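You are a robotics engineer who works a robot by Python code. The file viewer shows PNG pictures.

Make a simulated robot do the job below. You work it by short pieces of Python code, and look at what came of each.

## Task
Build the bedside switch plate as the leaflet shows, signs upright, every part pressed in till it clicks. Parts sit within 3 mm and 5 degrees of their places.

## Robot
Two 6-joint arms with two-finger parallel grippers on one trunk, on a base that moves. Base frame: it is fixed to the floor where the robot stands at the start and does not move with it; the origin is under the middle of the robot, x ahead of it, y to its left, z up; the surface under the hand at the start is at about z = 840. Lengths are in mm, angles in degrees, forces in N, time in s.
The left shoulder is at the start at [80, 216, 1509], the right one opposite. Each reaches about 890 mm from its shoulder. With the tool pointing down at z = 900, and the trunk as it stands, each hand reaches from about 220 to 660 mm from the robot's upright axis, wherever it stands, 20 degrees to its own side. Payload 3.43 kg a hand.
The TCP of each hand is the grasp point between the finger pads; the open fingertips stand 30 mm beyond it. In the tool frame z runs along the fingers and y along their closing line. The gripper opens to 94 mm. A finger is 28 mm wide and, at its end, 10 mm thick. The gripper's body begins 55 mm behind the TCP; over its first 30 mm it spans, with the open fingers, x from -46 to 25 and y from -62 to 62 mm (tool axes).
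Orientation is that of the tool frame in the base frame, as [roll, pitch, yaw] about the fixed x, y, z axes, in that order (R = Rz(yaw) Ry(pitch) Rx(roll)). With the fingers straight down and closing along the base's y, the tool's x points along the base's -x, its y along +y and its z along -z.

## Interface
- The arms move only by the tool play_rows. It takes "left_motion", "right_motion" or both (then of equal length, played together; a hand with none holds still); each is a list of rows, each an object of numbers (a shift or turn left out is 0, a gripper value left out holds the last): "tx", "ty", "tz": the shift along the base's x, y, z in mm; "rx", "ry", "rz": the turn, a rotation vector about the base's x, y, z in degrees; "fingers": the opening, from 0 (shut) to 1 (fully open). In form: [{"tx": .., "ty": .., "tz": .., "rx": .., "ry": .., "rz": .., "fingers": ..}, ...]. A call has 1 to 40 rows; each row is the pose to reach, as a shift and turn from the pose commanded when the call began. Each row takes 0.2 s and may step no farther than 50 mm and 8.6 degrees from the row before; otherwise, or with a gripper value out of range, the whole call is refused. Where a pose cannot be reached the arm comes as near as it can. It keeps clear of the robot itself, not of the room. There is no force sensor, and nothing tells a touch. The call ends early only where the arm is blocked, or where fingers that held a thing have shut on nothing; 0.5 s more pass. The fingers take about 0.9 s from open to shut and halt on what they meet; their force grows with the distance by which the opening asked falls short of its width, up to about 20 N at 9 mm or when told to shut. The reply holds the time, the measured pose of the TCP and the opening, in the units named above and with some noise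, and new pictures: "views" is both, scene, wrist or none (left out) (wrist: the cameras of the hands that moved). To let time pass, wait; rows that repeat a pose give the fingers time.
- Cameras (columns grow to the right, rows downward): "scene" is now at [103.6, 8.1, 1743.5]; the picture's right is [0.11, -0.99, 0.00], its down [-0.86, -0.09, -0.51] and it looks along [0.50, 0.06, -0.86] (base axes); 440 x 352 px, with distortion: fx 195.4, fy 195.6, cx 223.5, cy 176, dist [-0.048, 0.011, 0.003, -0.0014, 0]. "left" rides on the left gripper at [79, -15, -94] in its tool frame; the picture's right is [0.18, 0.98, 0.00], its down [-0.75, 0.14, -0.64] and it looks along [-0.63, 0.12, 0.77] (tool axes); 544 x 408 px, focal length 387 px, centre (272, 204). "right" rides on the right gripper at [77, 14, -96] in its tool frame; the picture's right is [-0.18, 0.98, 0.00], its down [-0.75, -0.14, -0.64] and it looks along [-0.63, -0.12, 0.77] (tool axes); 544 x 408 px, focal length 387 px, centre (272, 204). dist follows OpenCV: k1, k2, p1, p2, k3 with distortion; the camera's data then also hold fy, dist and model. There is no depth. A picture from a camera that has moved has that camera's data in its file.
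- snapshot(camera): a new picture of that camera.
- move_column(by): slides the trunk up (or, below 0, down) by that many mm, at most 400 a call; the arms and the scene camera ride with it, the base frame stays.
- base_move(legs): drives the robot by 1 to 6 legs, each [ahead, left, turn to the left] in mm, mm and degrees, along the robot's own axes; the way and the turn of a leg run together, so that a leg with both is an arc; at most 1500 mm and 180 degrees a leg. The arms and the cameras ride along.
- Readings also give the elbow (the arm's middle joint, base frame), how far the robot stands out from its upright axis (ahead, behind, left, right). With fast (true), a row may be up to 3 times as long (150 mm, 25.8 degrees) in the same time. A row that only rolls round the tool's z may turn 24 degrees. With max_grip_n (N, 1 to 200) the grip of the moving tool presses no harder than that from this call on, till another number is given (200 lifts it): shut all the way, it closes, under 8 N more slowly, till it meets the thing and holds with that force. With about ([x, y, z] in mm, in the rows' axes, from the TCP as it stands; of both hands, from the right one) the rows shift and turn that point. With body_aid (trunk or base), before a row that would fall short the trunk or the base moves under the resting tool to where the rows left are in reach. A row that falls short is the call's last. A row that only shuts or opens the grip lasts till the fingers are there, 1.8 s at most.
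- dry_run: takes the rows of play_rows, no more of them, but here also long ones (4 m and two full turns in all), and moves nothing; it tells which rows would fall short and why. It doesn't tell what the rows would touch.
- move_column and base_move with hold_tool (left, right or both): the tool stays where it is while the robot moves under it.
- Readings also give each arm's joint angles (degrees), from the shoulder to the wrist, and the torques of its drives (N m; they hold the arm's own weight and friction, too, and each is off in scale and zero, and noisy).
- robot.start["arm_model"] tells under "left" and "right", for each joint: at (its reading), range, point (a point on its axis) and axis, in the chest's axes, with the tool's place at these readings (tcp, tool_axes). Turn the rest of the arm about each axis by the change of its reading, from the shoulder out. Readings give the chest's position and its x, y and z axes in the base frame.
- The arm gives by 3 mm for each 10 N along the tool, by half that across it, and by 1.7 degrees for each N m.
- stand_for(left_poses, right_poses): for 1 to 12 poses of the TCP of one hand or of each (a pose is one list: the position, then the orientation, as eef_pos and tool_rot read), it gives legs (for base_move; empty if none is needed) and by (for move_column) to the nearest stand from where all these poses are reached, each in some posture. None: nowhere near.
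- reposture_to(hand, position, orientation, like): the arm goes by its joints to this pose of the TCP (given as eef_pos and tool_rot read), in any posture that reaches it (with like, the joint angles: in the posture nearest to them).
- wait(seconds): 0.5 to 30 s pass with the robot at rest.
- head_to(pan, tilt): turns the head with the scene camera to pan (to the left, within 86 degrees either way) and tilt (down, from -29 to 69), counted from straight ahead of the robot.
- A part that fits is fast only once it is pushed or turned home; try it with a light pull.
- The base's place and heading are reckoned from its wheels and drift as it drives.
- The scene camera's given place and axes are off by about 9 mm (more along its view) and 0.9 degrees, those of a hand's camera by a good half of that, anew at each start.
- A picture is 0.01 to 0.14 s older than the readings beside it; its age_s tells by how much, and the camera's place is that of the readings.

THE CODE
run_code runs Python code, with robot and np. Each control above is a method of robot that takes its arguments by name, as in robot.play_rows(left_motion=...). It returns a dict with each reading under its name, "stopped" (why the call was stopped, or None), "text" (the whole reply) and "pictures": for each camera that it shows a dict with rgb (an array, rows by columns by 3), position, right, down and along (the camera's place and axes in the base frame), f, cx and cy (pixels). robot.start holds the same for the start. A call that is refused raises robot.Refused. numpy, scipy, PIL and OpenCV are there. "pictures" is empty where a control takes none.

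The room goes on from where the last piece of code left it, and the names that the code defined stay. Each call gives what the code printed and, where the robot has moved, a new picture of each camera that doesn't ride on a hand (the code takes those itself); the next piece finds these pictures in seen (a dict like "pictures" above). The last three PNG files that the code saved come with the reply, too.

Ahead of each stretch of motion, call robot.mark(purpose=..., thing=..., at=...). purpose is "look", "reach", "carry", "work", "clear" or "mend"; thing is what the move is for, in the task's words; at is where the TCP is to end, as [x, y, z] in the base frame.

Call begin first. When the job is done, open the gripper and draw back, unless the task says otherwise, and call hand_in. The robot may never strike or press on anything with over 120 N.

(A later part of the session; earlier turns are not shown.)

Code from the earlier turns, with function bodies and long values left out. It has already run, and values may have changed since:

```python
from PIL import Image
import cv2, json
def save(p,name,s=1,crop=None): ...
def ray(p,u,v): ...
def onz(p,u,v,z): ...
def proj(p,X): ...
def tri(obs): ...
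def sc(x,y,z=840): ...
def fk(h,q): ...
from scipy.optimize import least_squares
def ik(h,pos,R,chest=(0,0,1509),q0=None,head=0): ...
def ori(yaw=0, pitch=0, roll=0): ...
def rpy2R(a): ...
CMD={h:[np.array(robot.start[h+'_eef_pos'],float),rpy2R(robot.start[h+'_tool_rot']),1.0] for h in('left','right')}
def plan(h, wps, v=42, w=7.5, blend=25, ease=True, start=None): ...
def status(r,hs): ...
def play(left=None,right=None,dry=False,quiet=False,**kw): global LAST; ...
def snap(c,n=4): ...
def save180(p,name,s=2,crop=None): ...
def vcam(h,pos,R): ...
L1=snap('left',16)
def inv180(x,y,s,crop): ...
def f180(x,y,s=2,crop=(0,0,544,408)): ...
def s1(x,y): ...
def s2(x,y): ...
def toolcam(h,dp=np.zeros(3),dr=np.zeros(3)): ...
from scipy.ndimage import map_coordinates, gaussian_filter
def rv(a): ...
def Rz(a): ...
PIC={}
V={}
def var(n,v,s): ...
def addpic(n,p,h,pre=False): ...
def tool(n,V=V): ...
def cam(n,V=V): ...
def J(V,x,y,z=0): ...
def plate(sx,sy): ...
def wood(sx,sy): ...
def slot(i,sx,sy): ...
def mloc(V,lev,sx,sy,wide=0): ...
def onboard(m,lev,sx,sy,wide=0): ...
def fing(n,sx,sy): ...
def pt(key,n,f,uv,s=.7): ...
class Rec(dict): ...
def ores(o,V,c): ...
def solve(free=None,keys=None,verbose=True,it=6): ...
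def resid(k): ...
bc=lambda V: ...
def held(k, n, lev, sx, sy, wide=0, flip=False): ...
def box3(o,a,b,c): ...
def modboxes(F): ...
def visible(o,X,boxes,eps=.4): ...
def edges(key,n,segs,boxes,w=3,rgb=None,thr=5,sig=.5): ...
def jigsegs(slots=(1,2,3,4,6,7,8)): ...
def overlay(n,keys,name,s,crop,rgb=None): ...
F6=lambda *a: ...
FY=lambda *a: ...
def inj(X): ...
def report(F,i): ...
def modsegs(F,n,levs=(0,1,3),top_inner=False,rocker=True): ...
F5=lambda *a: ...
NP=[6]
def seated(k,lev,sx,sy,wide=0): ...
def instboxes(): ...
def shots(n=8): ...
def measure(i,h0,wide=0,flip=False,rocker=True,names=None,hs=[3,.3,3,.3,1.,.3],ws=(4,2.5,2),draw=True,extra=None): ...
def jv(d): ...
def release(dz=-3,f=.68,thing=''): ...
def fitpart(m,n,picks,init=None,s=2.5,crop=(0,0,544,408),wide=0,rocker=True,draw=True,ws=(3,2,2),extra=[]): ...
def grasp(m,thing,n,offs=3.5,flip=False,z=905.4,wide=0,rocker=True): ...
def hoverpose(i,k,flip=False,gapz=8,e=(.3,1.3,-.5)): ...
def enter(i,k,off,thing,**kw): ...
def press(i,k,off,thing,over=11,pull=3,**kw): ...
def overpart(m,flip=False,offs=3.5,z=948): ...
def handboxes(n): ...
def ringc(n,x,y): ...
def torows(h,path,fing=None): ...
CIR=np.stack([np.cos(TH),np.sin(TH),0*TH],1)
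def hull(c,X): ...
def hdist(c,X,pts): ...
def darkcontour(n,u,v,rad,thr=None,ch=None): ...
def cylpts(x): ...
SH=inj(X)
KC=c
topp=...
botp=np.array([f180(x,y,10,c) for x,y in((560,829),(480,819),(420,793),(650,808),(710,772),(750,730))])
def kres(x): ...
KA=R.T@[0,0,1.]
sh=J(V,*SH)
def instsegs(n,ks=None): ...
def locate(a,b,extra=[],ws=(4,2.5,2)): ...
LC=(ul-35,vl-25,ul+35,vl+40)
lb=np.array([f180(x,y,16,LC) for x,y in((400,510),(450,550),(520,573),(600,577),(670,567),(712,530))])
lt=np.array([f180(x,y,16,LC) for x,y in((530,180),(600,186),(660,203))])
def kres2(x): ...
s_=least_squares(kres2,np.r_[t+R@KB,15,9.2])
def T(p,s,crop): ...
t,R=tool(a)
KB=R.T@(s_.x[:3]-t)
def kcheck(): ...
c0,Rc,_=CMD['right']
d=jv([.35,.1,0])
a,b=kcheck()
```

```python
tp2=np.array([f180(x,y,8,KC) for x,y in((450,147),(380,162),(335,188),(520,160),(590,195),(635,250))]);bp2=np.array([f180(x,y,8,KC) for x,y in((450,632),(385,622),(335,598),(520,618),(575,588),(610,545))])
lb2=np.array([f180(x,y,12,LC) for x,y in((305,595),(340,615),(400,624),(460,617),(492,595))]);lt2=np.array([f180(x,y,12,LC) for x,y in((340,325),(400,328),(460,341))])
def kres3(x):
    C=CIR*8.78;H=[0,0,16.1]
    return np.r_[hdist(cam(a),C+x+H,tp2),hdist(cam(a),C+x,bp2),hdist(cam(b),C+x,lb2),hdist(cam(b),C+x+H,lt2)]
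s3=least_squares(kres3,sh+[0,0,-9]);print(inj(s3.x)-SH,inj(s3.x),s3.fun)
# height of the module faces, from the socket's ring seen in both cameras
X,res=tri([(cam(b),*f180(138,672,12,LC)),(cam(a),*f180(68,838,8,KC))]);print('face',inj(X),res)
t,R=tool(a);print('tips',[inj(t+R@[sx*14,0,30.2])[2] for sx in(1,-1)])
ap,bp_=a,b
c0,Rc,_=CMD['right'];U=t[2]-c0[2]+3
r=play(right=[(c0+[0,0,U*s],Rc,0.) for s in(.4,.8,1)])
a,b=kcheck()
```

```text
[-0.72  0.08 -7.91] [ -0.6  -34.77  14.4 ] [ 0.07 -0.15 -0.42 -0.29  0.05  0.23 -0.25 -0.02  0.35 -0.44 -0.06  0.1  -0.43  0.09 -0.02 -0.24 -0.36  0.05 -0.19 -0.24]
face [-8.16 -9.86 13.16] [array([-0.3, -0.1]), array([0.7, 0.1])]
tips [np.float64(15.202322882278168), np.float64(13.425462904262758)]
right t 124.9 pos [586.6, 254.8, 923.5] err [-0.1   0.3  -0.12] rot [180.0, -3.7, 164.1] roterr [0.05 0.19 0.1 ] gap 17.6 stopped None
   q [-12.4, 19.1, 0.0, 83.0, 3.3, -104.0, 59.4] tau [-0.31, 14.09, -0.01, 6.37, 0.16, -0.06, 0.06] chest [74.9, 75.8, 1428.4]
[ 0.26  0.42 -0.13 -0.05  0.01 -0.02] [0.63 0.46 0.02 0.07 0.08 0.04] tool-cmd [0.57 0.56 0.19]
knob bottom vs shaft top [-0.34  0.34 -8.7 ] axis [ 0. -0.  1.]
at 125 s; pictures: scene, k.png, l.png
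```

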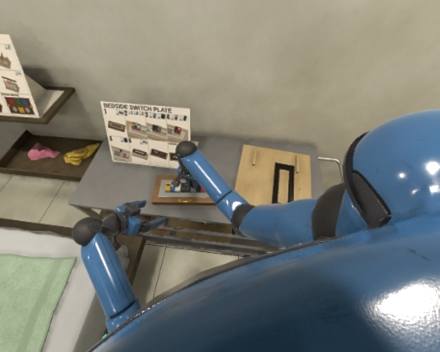

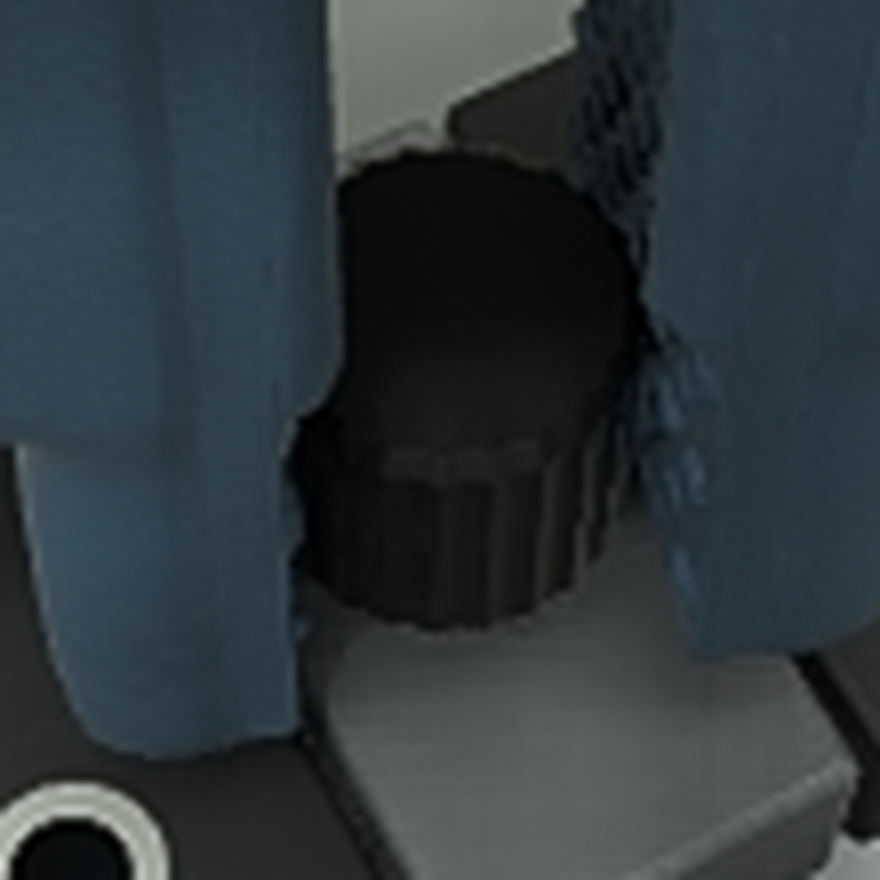

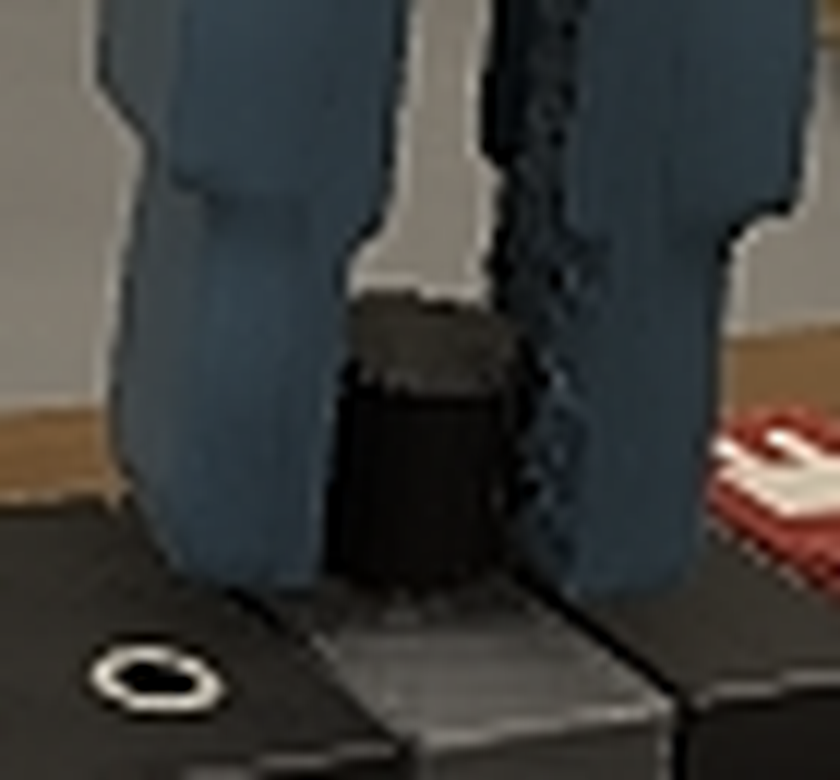

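```python
tp_,Rp_=tool(ap);KB=Rp_.T@(s3.x-tp_);print(KB)
c0,Rc,_=CMD['right']
robot.mark(purpose='mend',thing='dimmer knob',at=(c0+[0,0,-2.5]).tolist())
r=play(right=[(c0+[0,0,z],Rc,0.) for z in(4,8,9,6,3.5,1,-2.5)])
a,b=kcheck()
```

```text
[ 1.24 -0.17 30.19]
right t 126.5 pos [587.0, 253.7, 922.2] err [ 0.3  -0.8   1.08] rot [180.0, -3.8, 164.1] roterr [0.08 0.29 0.1 ] gap 17.6 stopped None
   q [-12.3, 19.1, 0.0, 82.7, 3.3, -103.7, 59.3] tau [-0.14, 13.27, -0.07, 6.91, 0.06, -0.02, 0.01] chest [75.2, 75.8, 1428.4]
[ 0.47  0.39 -0.13 -0.05  0.   -0.04] [0.64 0.54 0.07 0.09 0.08 0.05] tool-cmd [0.77 0.47 0.81]
knob bottom vs shaft top [-0.44  0.15 -6.59] axis [ 0. -0.  1.]
at 127 s; pictures: scene, k.png, l.png
```

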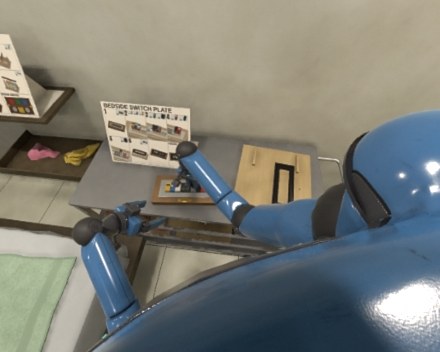

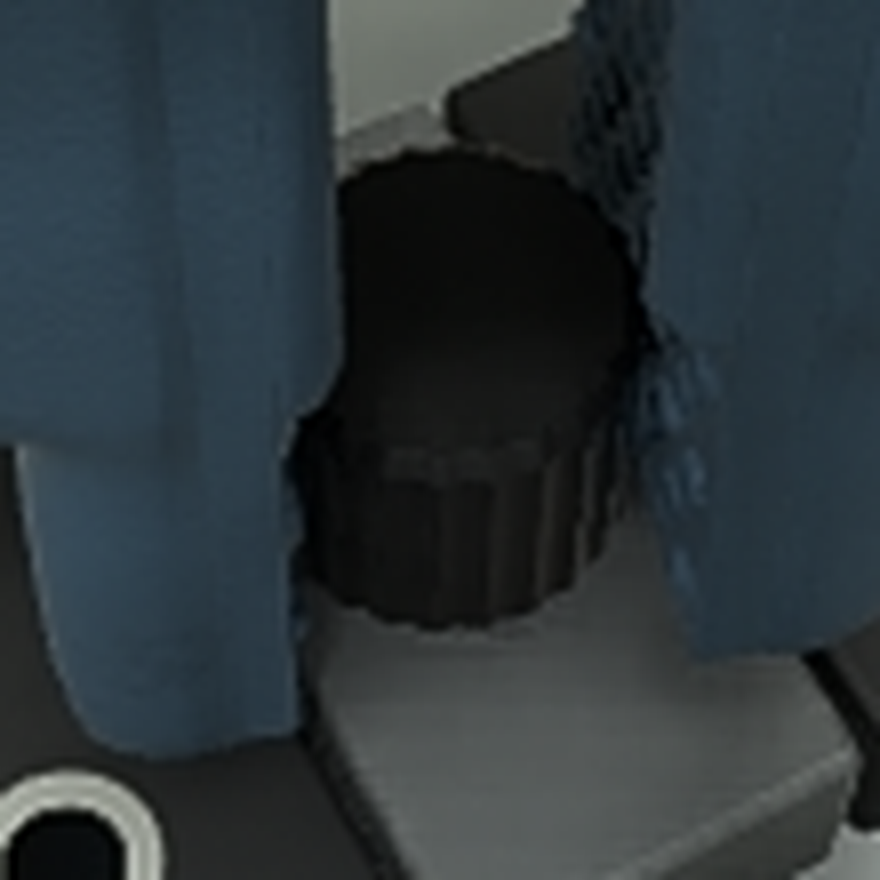

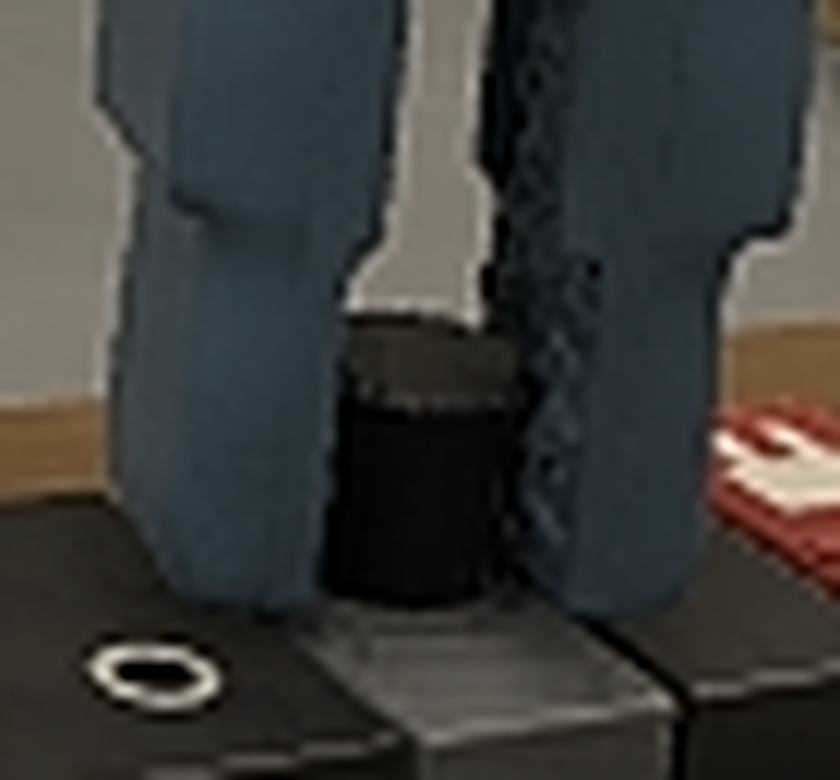

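```python
c0,Rc,_=CMD['right'];Rv=ori(-16);ax=J(V,SH[0]-.3,SH[1],0)-[.6,.4,0]
top=ax+[0,0,36.5+30.2]
robot.mark(purpose='work',thing='dimmer knob',at=(ax+[0,0,29.3+30.2]).tolist())
path=[(c0+[0,0,.5],Rc,0.),(c0+[0,0,.5],Rc,.29)][1:]
path=[(c0,Rc,.29)]+plan('right',[(top,Rv)],v=14,start=(c0,Rc,.29))+[(top,Rv,0.)]
r=play(right=path)
a,b=kcheck();t,R=tool(a);print('tips',inj(t+R@[0,0,30.2])-[SH[0],SH[1],0])
```

```text
right t 129.4 pos [583.0, 256.6, 942.9] err [-0.86  1.49  0.04] rot [179.9, -0.2, 164.2] roterr [0.15 0.16 0.2 ] gap 0.0 stopped None
   q [-14.0, 18.0, 0.0, 88.2, 0.1, -106.0, 60.3] tau [-0.35, 13.31, 0.12, 6.38, 0.08, 0.02, 0.05] chest [75.3, 75.8, 1428.4]
[ 0.36 -0.28 -0.36 -0.1   0.01 -0.01] [ 0.74  0.61 -0.03  0.08  0.07  0.03] tool-cmd [-0.03  0.52  0.16]
knob bottom vs shaft top [-2.17  0.42 14.36] axis [-0.06  0.01  1.  ]
tips [-0.94  0.2  36.66]
at 129 s; pictures: scene, k.png, l.png
```

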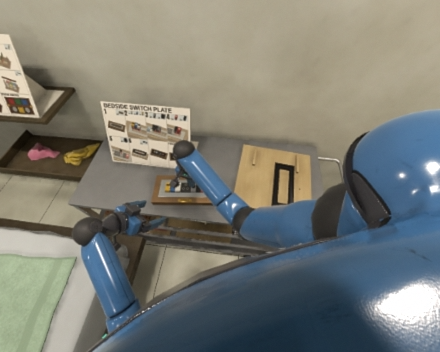

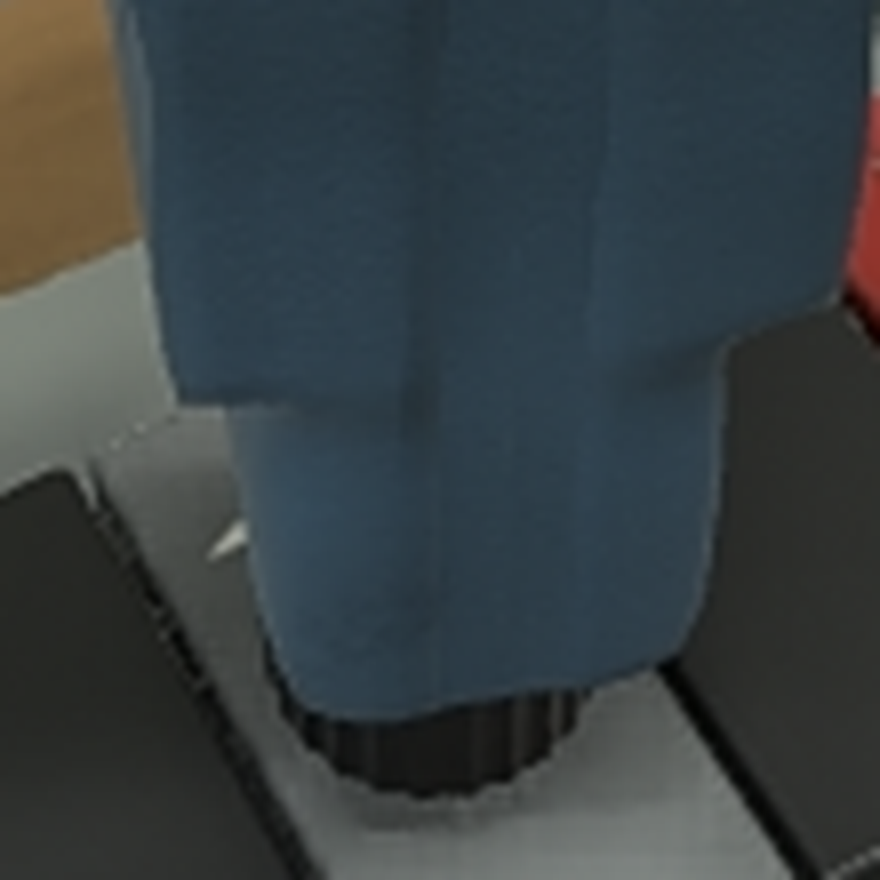

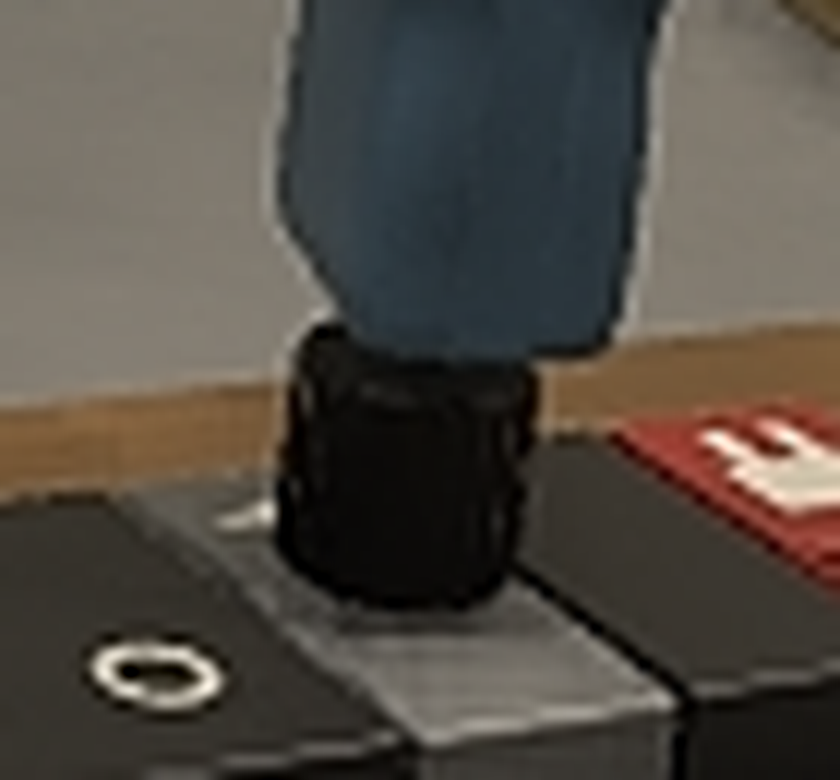

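```python
c0,Rc,_=CMD['right'];d=jv([.7,0,0]);Lk_unseated=b
r=play(right=[(c0+d+[0,0,-z],Rc,0.) for z in(3,6,10,14,18,23)])
a,b=kcheck();t,R=tool(a);print('tips',inj(t+R@[0,0,30.2])-[SH[0],SH[1],0])
```

```text
right t 131.0 pos [583.2, 255.3, 937.0] err [-1.36  0.16 17.14] rot [179.4, 0.5, 164.2] roterr [ 0.44 -0.65  0.2 ] gap 0.0 stopped None
   q [-14.0, 18.1, 0.0, 86.4, -0.1, -103.9, 60.2] tau [-1.56, 0.09, 0.02, -3.56, 0.68, 0.45, 0.04] chest [70.7, 74.9, 1428.3]
[ 0.69  0.17 -0.28 -0.05 -0.02 -0.  ] [ 0.35  0.33 -0.14 -0.01  0.05  0.01] tool-cmd [ 0.05  0.56 16.69]
knob bottom vs shaft top [-1.    0.61  7.88] axis [-0.07  0.01  1.  ]
tips [ 0.24  0.39 30.19]
at 131 s; pictures: scene, k.png, l.png
```

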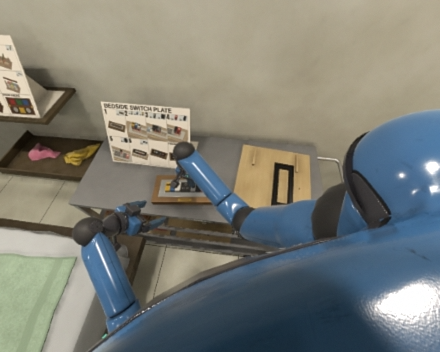

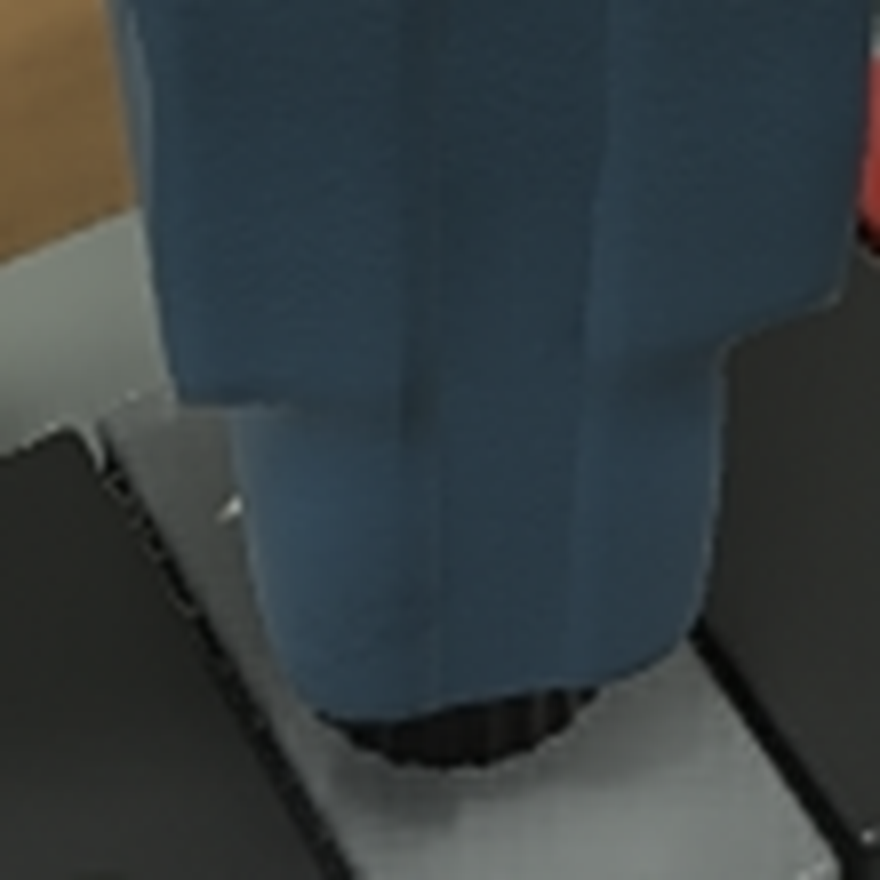

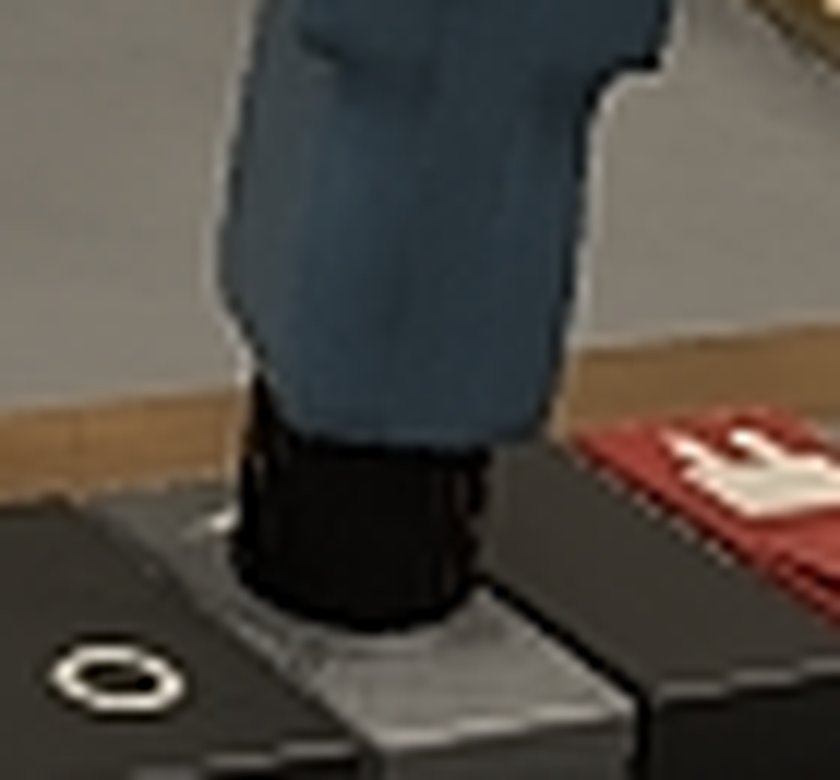

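```python
c0,Rc,_=CMD['right'];z0=c0+[0,0,16.7]+jv([-.5,-.3,0])
robot.mark(purpose='work',thing='dimmer knob',at=(z0+[0,0,-11]).tolist())
path=[(c0+[0,0,8],Rc,0.),(c0+[0,0,16],Rc,0.),(z0+[0,0,3],Rc,0.),(z0+[0,0,3],Rc,.29),(z0+[0,0,-5],Rc,.29),(z0+[0,0,-11],Rc,.29),(z0+[0,0,-11],Rc,0.)]
r=play(right=path)
a,b=kcheck();t,R=tool(a);print('tips',inj(t+R@[0,0,30.2])-[SH[0],SH[1],0]);a0,b0=a,b
r=play(right=[(z0+[0,0,-9],Rc,0.),(z0+[0,0,-8],Rc,0.)])
a,b=kcheck();t,R=tool(a);print('tips',inj(t+R@[0,0,30.2])-[SH[0],SH[1],0])
def side(ns,crop,s,name):
    Image.fromarray(np.hstack([np.array(Image.fromarray(PIC[n]['p']['rgb']).crop(crop).rotate(180).resize(((crop[2]-crop[0])*s,(crop[3]-crop[1])*s),Image.LANCZOS)) for n in ns])).save(name)
side([a0,a],KC,6,'k.png');side([b0,b],LC,10,'l.png')
```

```text
right t 133.3 pos [585.1, 254.9, 925.9] err [1.03 0.08 0.34] rot [-180.0, -0.2, 164.1] roterr [0.05 0.19 0.1 ] gap 17.9 stopped None
   q [-14.0, 17.6, 0.0, 85.6, 0.1, -103.2, 60.3] tau [-0.27, 12.85, 0.15, 6.69, 0.03, -0.05, 0.02] chest [75.9, 77.3, 1428.8]
[-0.66  0.4  -0.02 -0.05 -0.01 -0.  ] [ 0.1  -0.13 -0.35  0.02  0.1  -0.03] tool-cmd [0.23 0.5  0.41]
knob bottom vs shaft top [-1.75  0.07 -2.68] axis [-0.06  0.01  1.  ]
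tips [-0.51 -0.16 19.61]
right t 134.2 pos [584.5, 255.4, 929.5] err [0.43 0.58 0.94] rot [179.9, -0.1, 164.1] roterr [0.12 0.07 0.1 ] gap 17.8 stopped None
   q [-14.0, 17.7, 0.0, 86.1, 0.1, -103.7, 60.2] tau [0.5, 12.75, 0.07, 6.4, -0.04, -0.06, -0.01] chest [75.4, 76.9, 1428.8]
[ 0.01 -0.07 -0.27 -0.06  0.    0.  ] [ 0.17 -0.2  -0.44 -0.01  0.09 -0.08] tool-cmd [0.42 0.38 1.15]
knob bottom vs shaft top [-1.54 -0.04  1.05] axis [-0.06  0.01  1.  ]
tips [-0.3  -0.26 23.35]
at 134 s; pictures: scene, k.png, l.png
```

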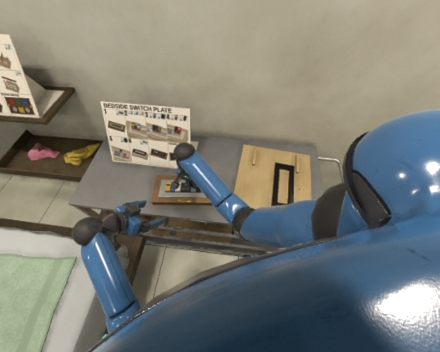

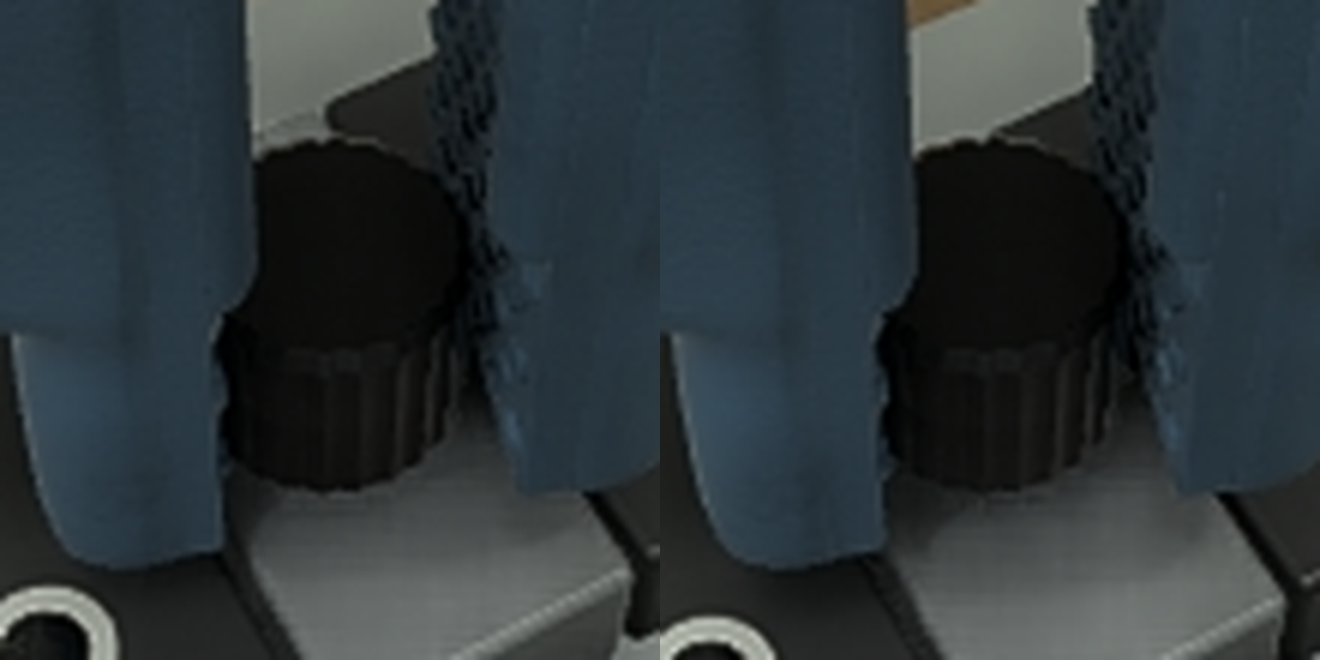

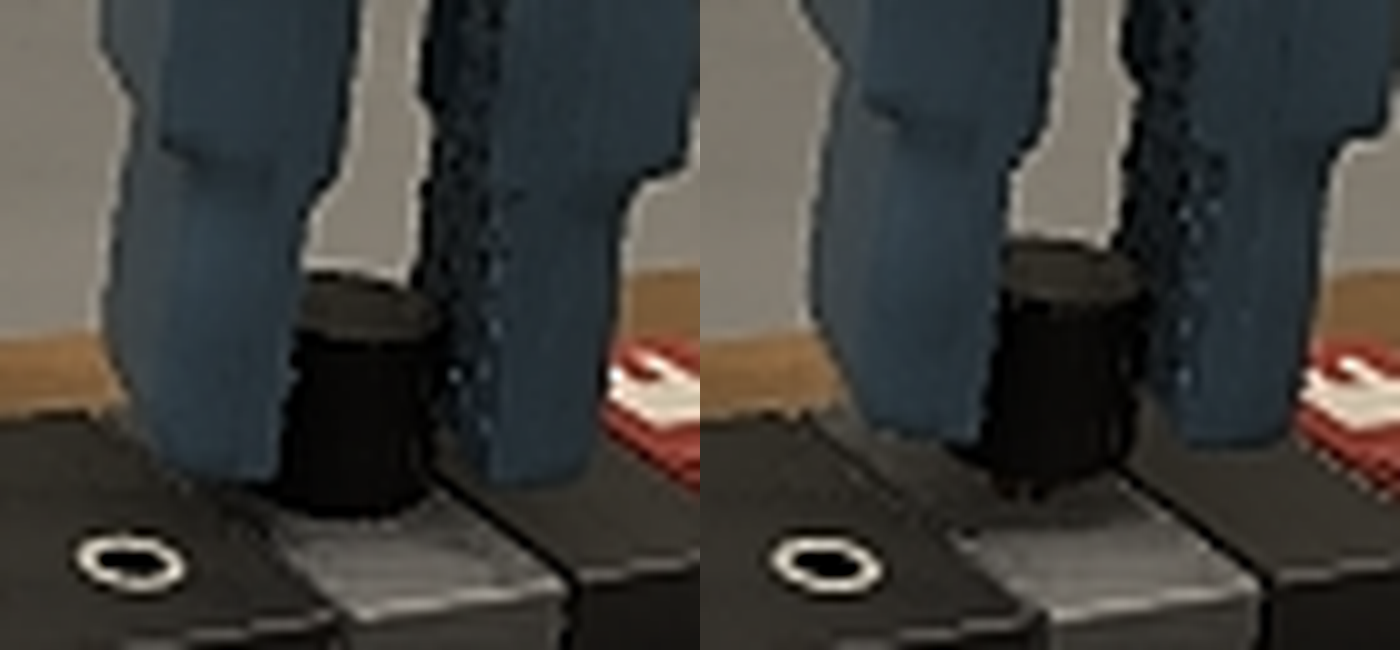

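```python
def knobz(n):
    c=cam(n);img=PIC[n]['p']['rgb'].astype(float).mean(2);axp=J(V,SH[0],SH[1],0);dv=c['position']-axp;dv[2]=0;a0_=np.arctan2(dv[1],dv[0]);zs=np.arange(9,22,.1);prof=0
    for da in np.radians(np.arange(-35,36,5)):
        uv=proj(c,axp+8.9*np.array([np.cos(a0_+da),np.sin(a0_+da),0])+zs[:,None]*[0,0,1.]);prof=prof+map_coordinates(img,[uv[:,1],uv[:,0]],order=1)
    g=np.maximum(prof[:-10]-prof[10:],0);w=np.maximum(g-.6*g.max(),0);return (w@zs[5:-5])/w.sum()
for i in range(50,NP[0]+1): print(i,round(knobz('L%d'%i),2),'tcp',inj(tool('R%d'%i)[0]).round(2),'give',(tool('R%d'%i)[0]-PIC['R%d'%i]['p']['cmd'][0])[2].round(1))
im=Image.fromarray(L1['rgb']).crop((60,0,544,330)).rotate(180)
im.crop((80,160,170,260)).resize((90*10,100*10),Image.BICUBIC).point(lambda v:255*(v/255)**.6).save('c.png')
save180(PIC['R40']['p'],'k.png',20,(236,80,276,125))
```

```text
50 15.83 tcp [  2.36 -35.88  52.67] give -0.0
51 14.0 tcp [  2.45 -35.6   44.45] give 7.7
52 14.35 tcp [  2.62 -35.41  47.64] give 0.2
53 15.19 tcp [  2.82 -35.51  45.76] give 0.8
54 14.33 tcp [ -0.8  -34.7   66.86] give 0.2
55 13.72 tcp [ -0.02 -34.66  60.39] give 16.7
56 14.16 tcp [ -0.34 -35.03  49.81] give 0.4
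57 13.04 tcp [ -0.16 -35.15  53.55] give 1.1
at 134 s; pictures: c.png, k.png
```

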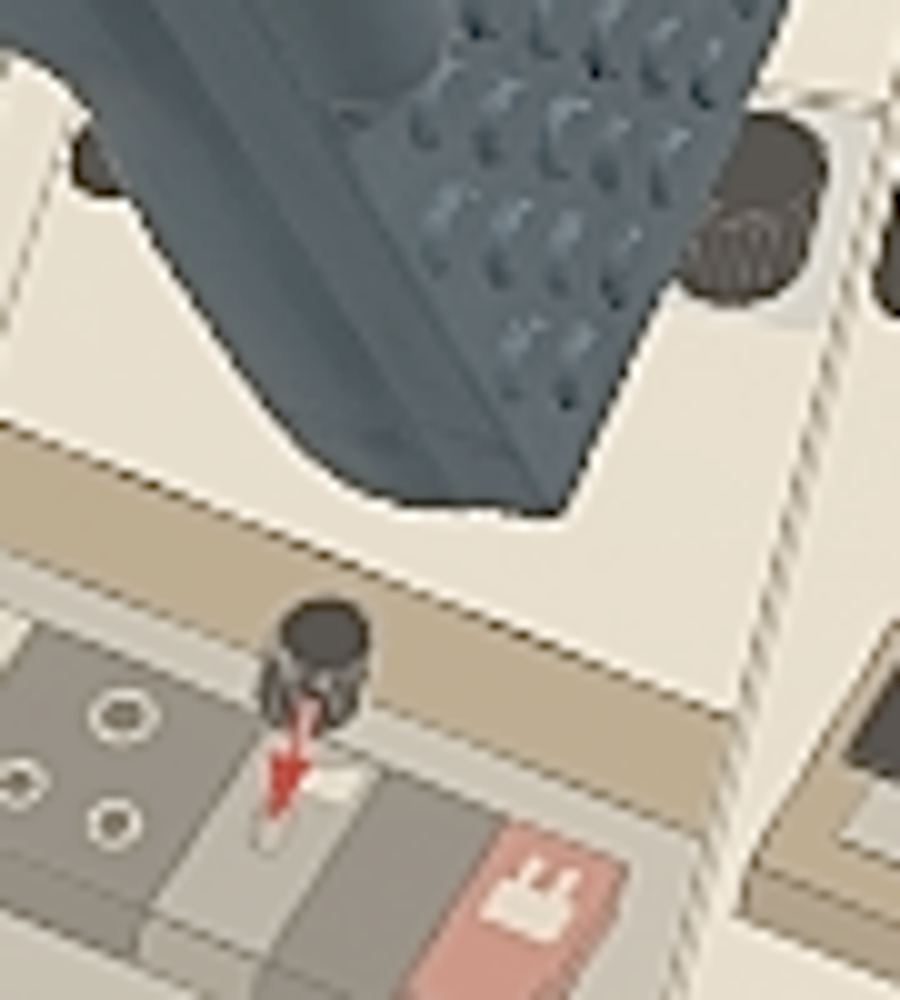

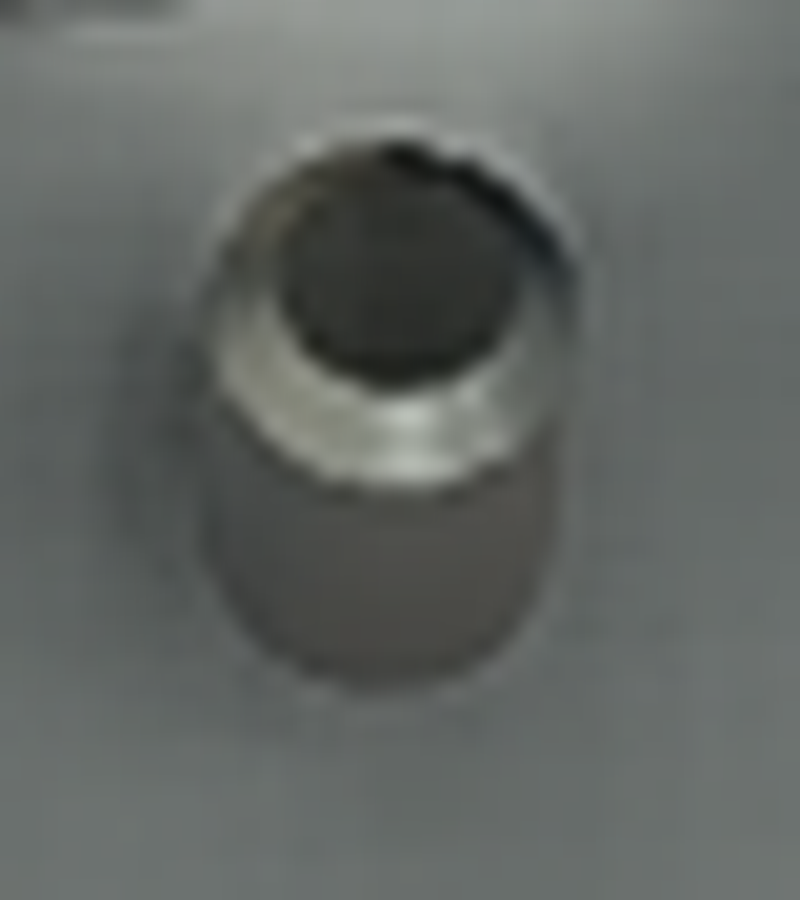

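```python
c0,Rc,_=CMD['right'];con=c0.copy();ton=inj(tool(a)[0])
robot.mark(purpose='mend',thing='dimmer knob',at=(c0+[0,0,32]).tolist())
r=play(right=[(c0+[0,0,z],Rc,0.) for z in(6,16,27,32)])
a,b=shots();locate(a,b);print(inj(tool(a)[0])-ton)
save180(PIC[a]['p'],'k.png',7,(212,70,332,210));save180(PIC[b]['p'],'l.png',10,(LC[0],LC[1],LC[2],LC[3]+30))
```

```text
right t 135.3 pos [585.2, 254.7, 960.1] err [ 1.13 -0.12 -0.46] rot [-180.0, -0.1, 164.0] roterr [ 0.03  0.1  -0.  ] gap 17.8 stopped None
   q [-13.9, 18.5, 0.0, 90.6, 0.1, -109.1, 60.2] tau [-0.32, 13.71, -0.04, 6.47, 0.11, -0.05, 0.06] chest [76.0, 77.2, 1428.8]
[-0.35 -0.47  0.72 -0.11  0.02  0.01] [ 0.16 -0.11 -0.49  0.01  0.08 -0.06] tool-cmd [ 1.03 -0.47  0.05]
[ 0.58 -0.88 30.91]
at 135 s; pictures: scene, k.png, l.png
```

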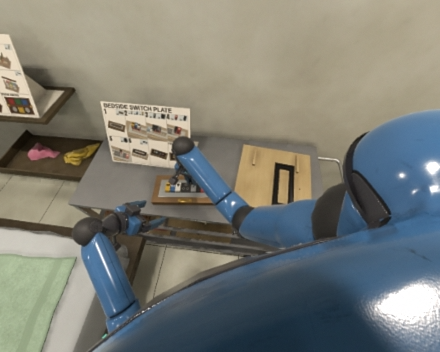

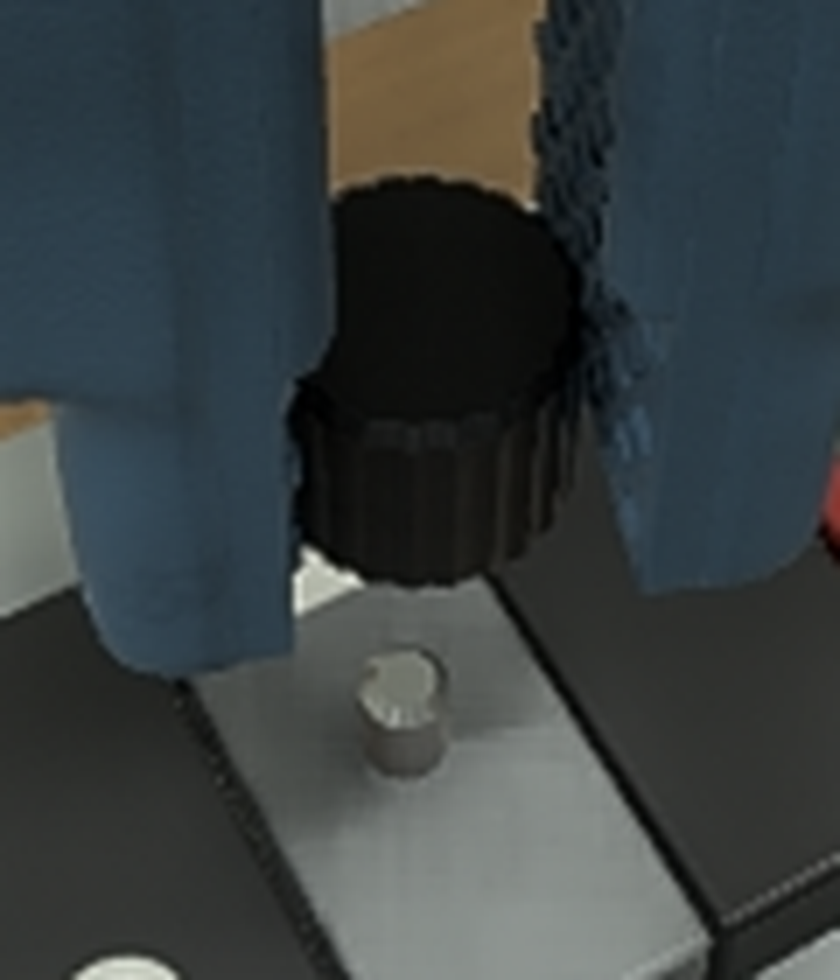

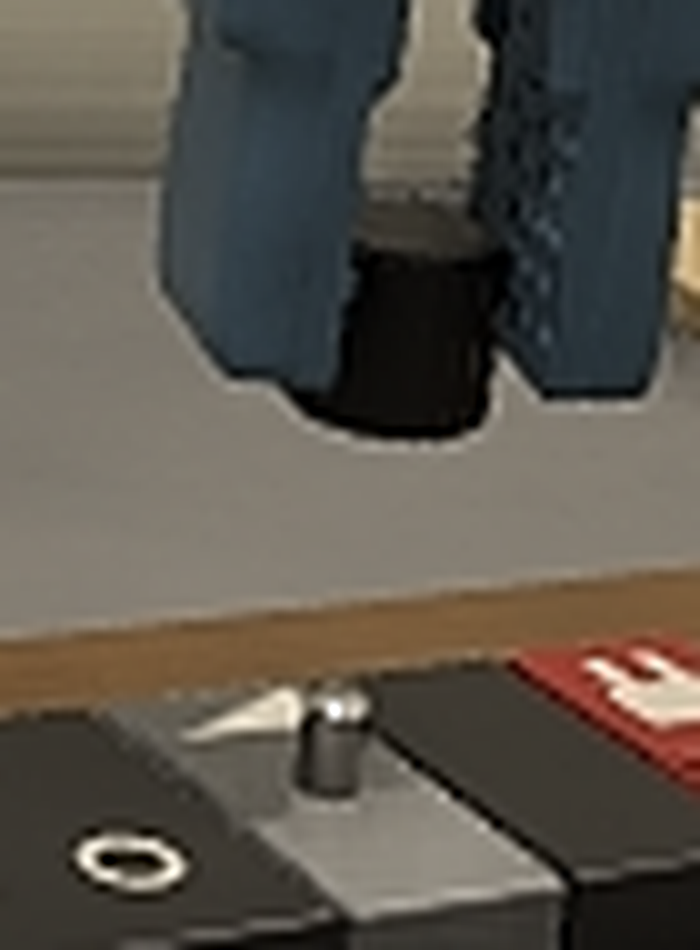

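```python
robot.mark(purpose='mend',thing='dimmer knob',at=(con+[0,0,-3]).tolist())
r=play(right=[(con+[0,0,z],Rc,0.) for z in(26,16,9,7.5)])
a,b=shots();locate(a,b);o=inj(tool(a)[0])-ton;print(o)
assert np.abs(o[:2]).max()<2
d=jv([-o[0],-o[1],0])*.8
r=play(right=[(con+d+[0,0,z],Rc,0.) for z in(6,4,1.5,-1,-4)])
a,b=kcheck();print(inj(tool(a)[0])-ton)
```

```text
right t 136.2 pos [585.1, 253.7, 935.8] err [ 1.03 -1.12 -0.26] rot [-180.0, -0.2, 164.0] roterr [ 0.06  0.19 -0.  ] gap 17.8 stopped None
   q [-13.9, 17.9, 0.0, 87.2, 0.1, -105.1, 60.2] tau [-0.17, 13.02, 0.21, 6.91, 0.09, 0.05, 0.02] chest [76.0, 77.2, 1428.8]
[-0.18  0.78  0.07 -0.02 -0.02  0.01] [ 0.11 -0.1  -0.44  0.01  0.08 -0.04] tool-cmd [ 0.9  -0.23  0.53]
[ 0.45 -0.63  6.88]
right t 137.6 pos [584.4, 256.1, 925.5] err [0.71 0.79 0.94] rot [-180.0, -0.1, 164.0] roterr [ 0.03  0.1  -0.  ] gap 17.8 stopped None
   q [-14.1, 17.8, 0.0, 85.3, 0.0, -103.2, 60.3] tau [-0.56, 12.55, 0.26, 6.18, 0.12, 0.06, 0.03] chest [75.4, 76.8, 1428.8]
[-0.07 -0.26  0.38 -0.1  -0.    0.04] [ 0.16 -0.24 -0.43 -0.01  0.1  -0.08] tool-cmd [0.59 0.27 1.43]
knob bottom vs shaft top [-1.73  0.26 -2.66] axis [-0.06  0.02  1.  ]
[-0.19  0.38 -3.71]
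at 138 s; pictures: scene, k.png, l.png
```

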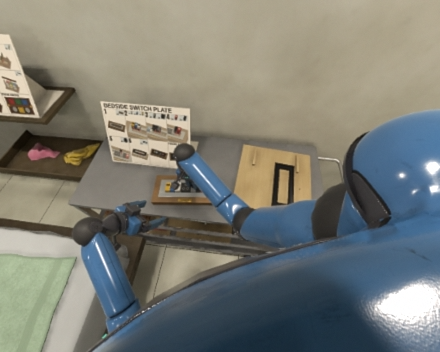

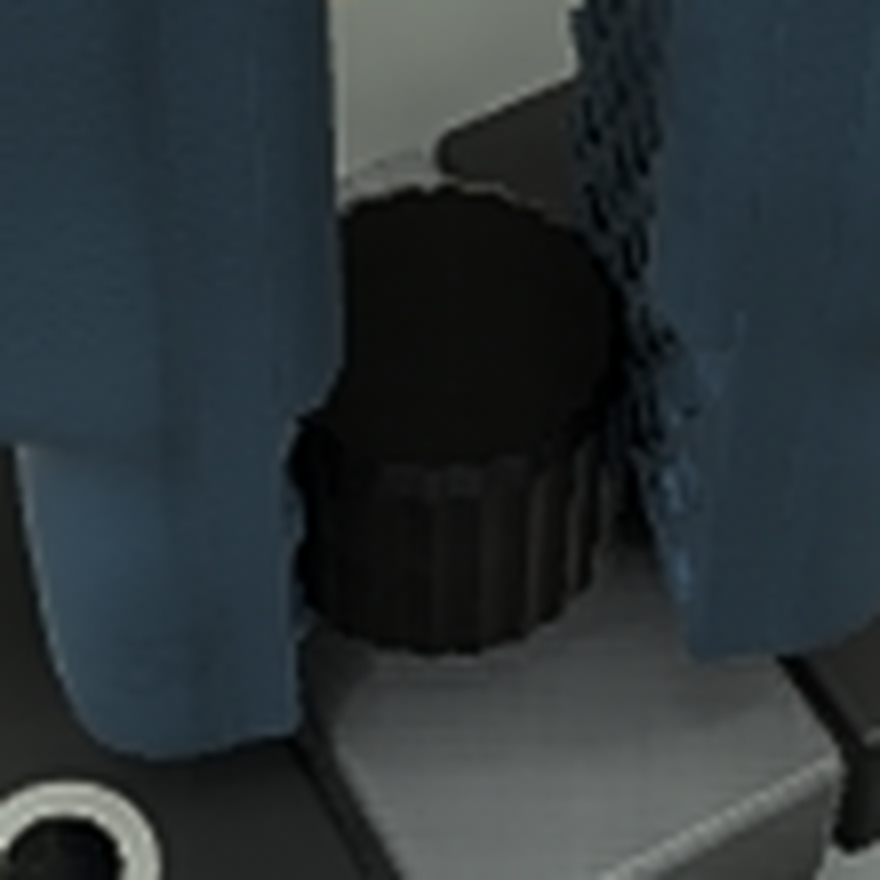

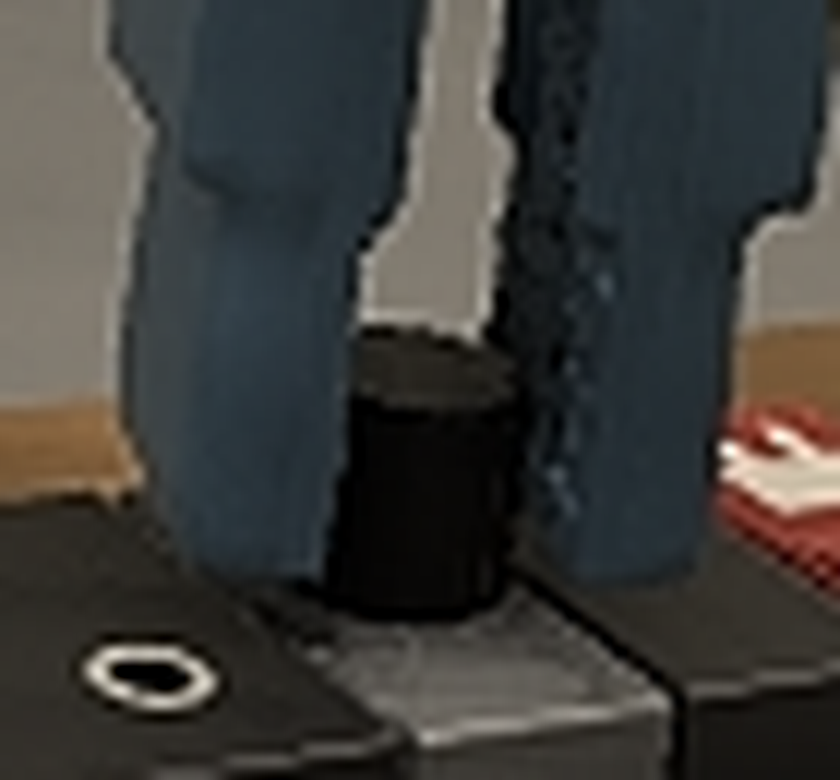

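```python
c0,Rc,_=CMD['right'];top=c0+[0,0,16.5]
robot.mark(purpose='work',thing='dimmer knob',at=(c0+[0,0,11]).tolist())
path=[(c0+[0,0,0],Rc,.29),(c0+[0,0,9],Rc,.29),(top,Rc,.29),(top,Rc,0.)]+[(top+[0,0,-z],Rc,0.) for z in(3,6,10,14,18)]
r=play(right=path)
a,b=kcheck();t,R=tool(a);print('tips',inj(t+R@[0,0,30.2])-[SH[0],SH[1],0]);b0=b
if not r['stopped']:
    r=play(right=[(top+[0,0,-z],Rc,0.) for z in(22,26,29)])
    a,b=kcheck();t,R=tool(a);print('tips',inj(t+R@[0,0,30.2])-[SH[0],SH[1],0])
side([b0,b],LC,10,'l.png')
```

```text
right t 140.7 pos [583.5, 255.7, 936.2] err [-0.19  0.39 13.14] rot [179.7, 0.5, 164.1] roterr [ 0.15 -0.56  0.1 ] gap 0.0 stopped None
   q [-14.1, 18.2, 0.0, 86.3, -0.1, -104.2, 60.4] tau [0.11, 2.11, 0.14, -1.56, 0.22, 0.73, -0.01] chest [71.4, 73.5, 1429.1]
[-0.08  0.45  0.44 -0.03 -0.01 -0.  ] [ 0.59  0.16 -0.23 -0.    0.07  0.04] tool-cmd [ 0.27  0.74 13.2 ]
knob bottom vs shaft top [-1.76  0.87  7.59] axis [-0.07  0.01  1.  ]
tips [-0.52  0.65 29.9 ]
right t 141.5 pos [583.3, 255.8, 936.1] err [-0.39  0.49 24.04] rot [179.4, 0.7, 164.1] roterr [ 0.38 -0.84  0.1 ] gap 0.0 stopped None
   q [-14.1, 18.3, 0.0, 85.9, -0.2, -103.7, 60.3] tau [-1.34, -5.61, 0.02, -8.51, 0.56, 1.73, 0.05] chest [69.7, 73.0, 1428.5]
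[ 0.04  0.1   0.01 -0.07  0.    0.  ] [ 1.23 -0.01  0.04  0.04  0.06  0.03] tool-cmd [ 0.06  0.99 24.22]
knob bottom vs shaft top [-1.78  1.2   7.61] axis [-0.08  0.01  1.  ]
tips [-0.55  0.98 29.93]
at 142 s; pictures: scene, k.png, l.png
```

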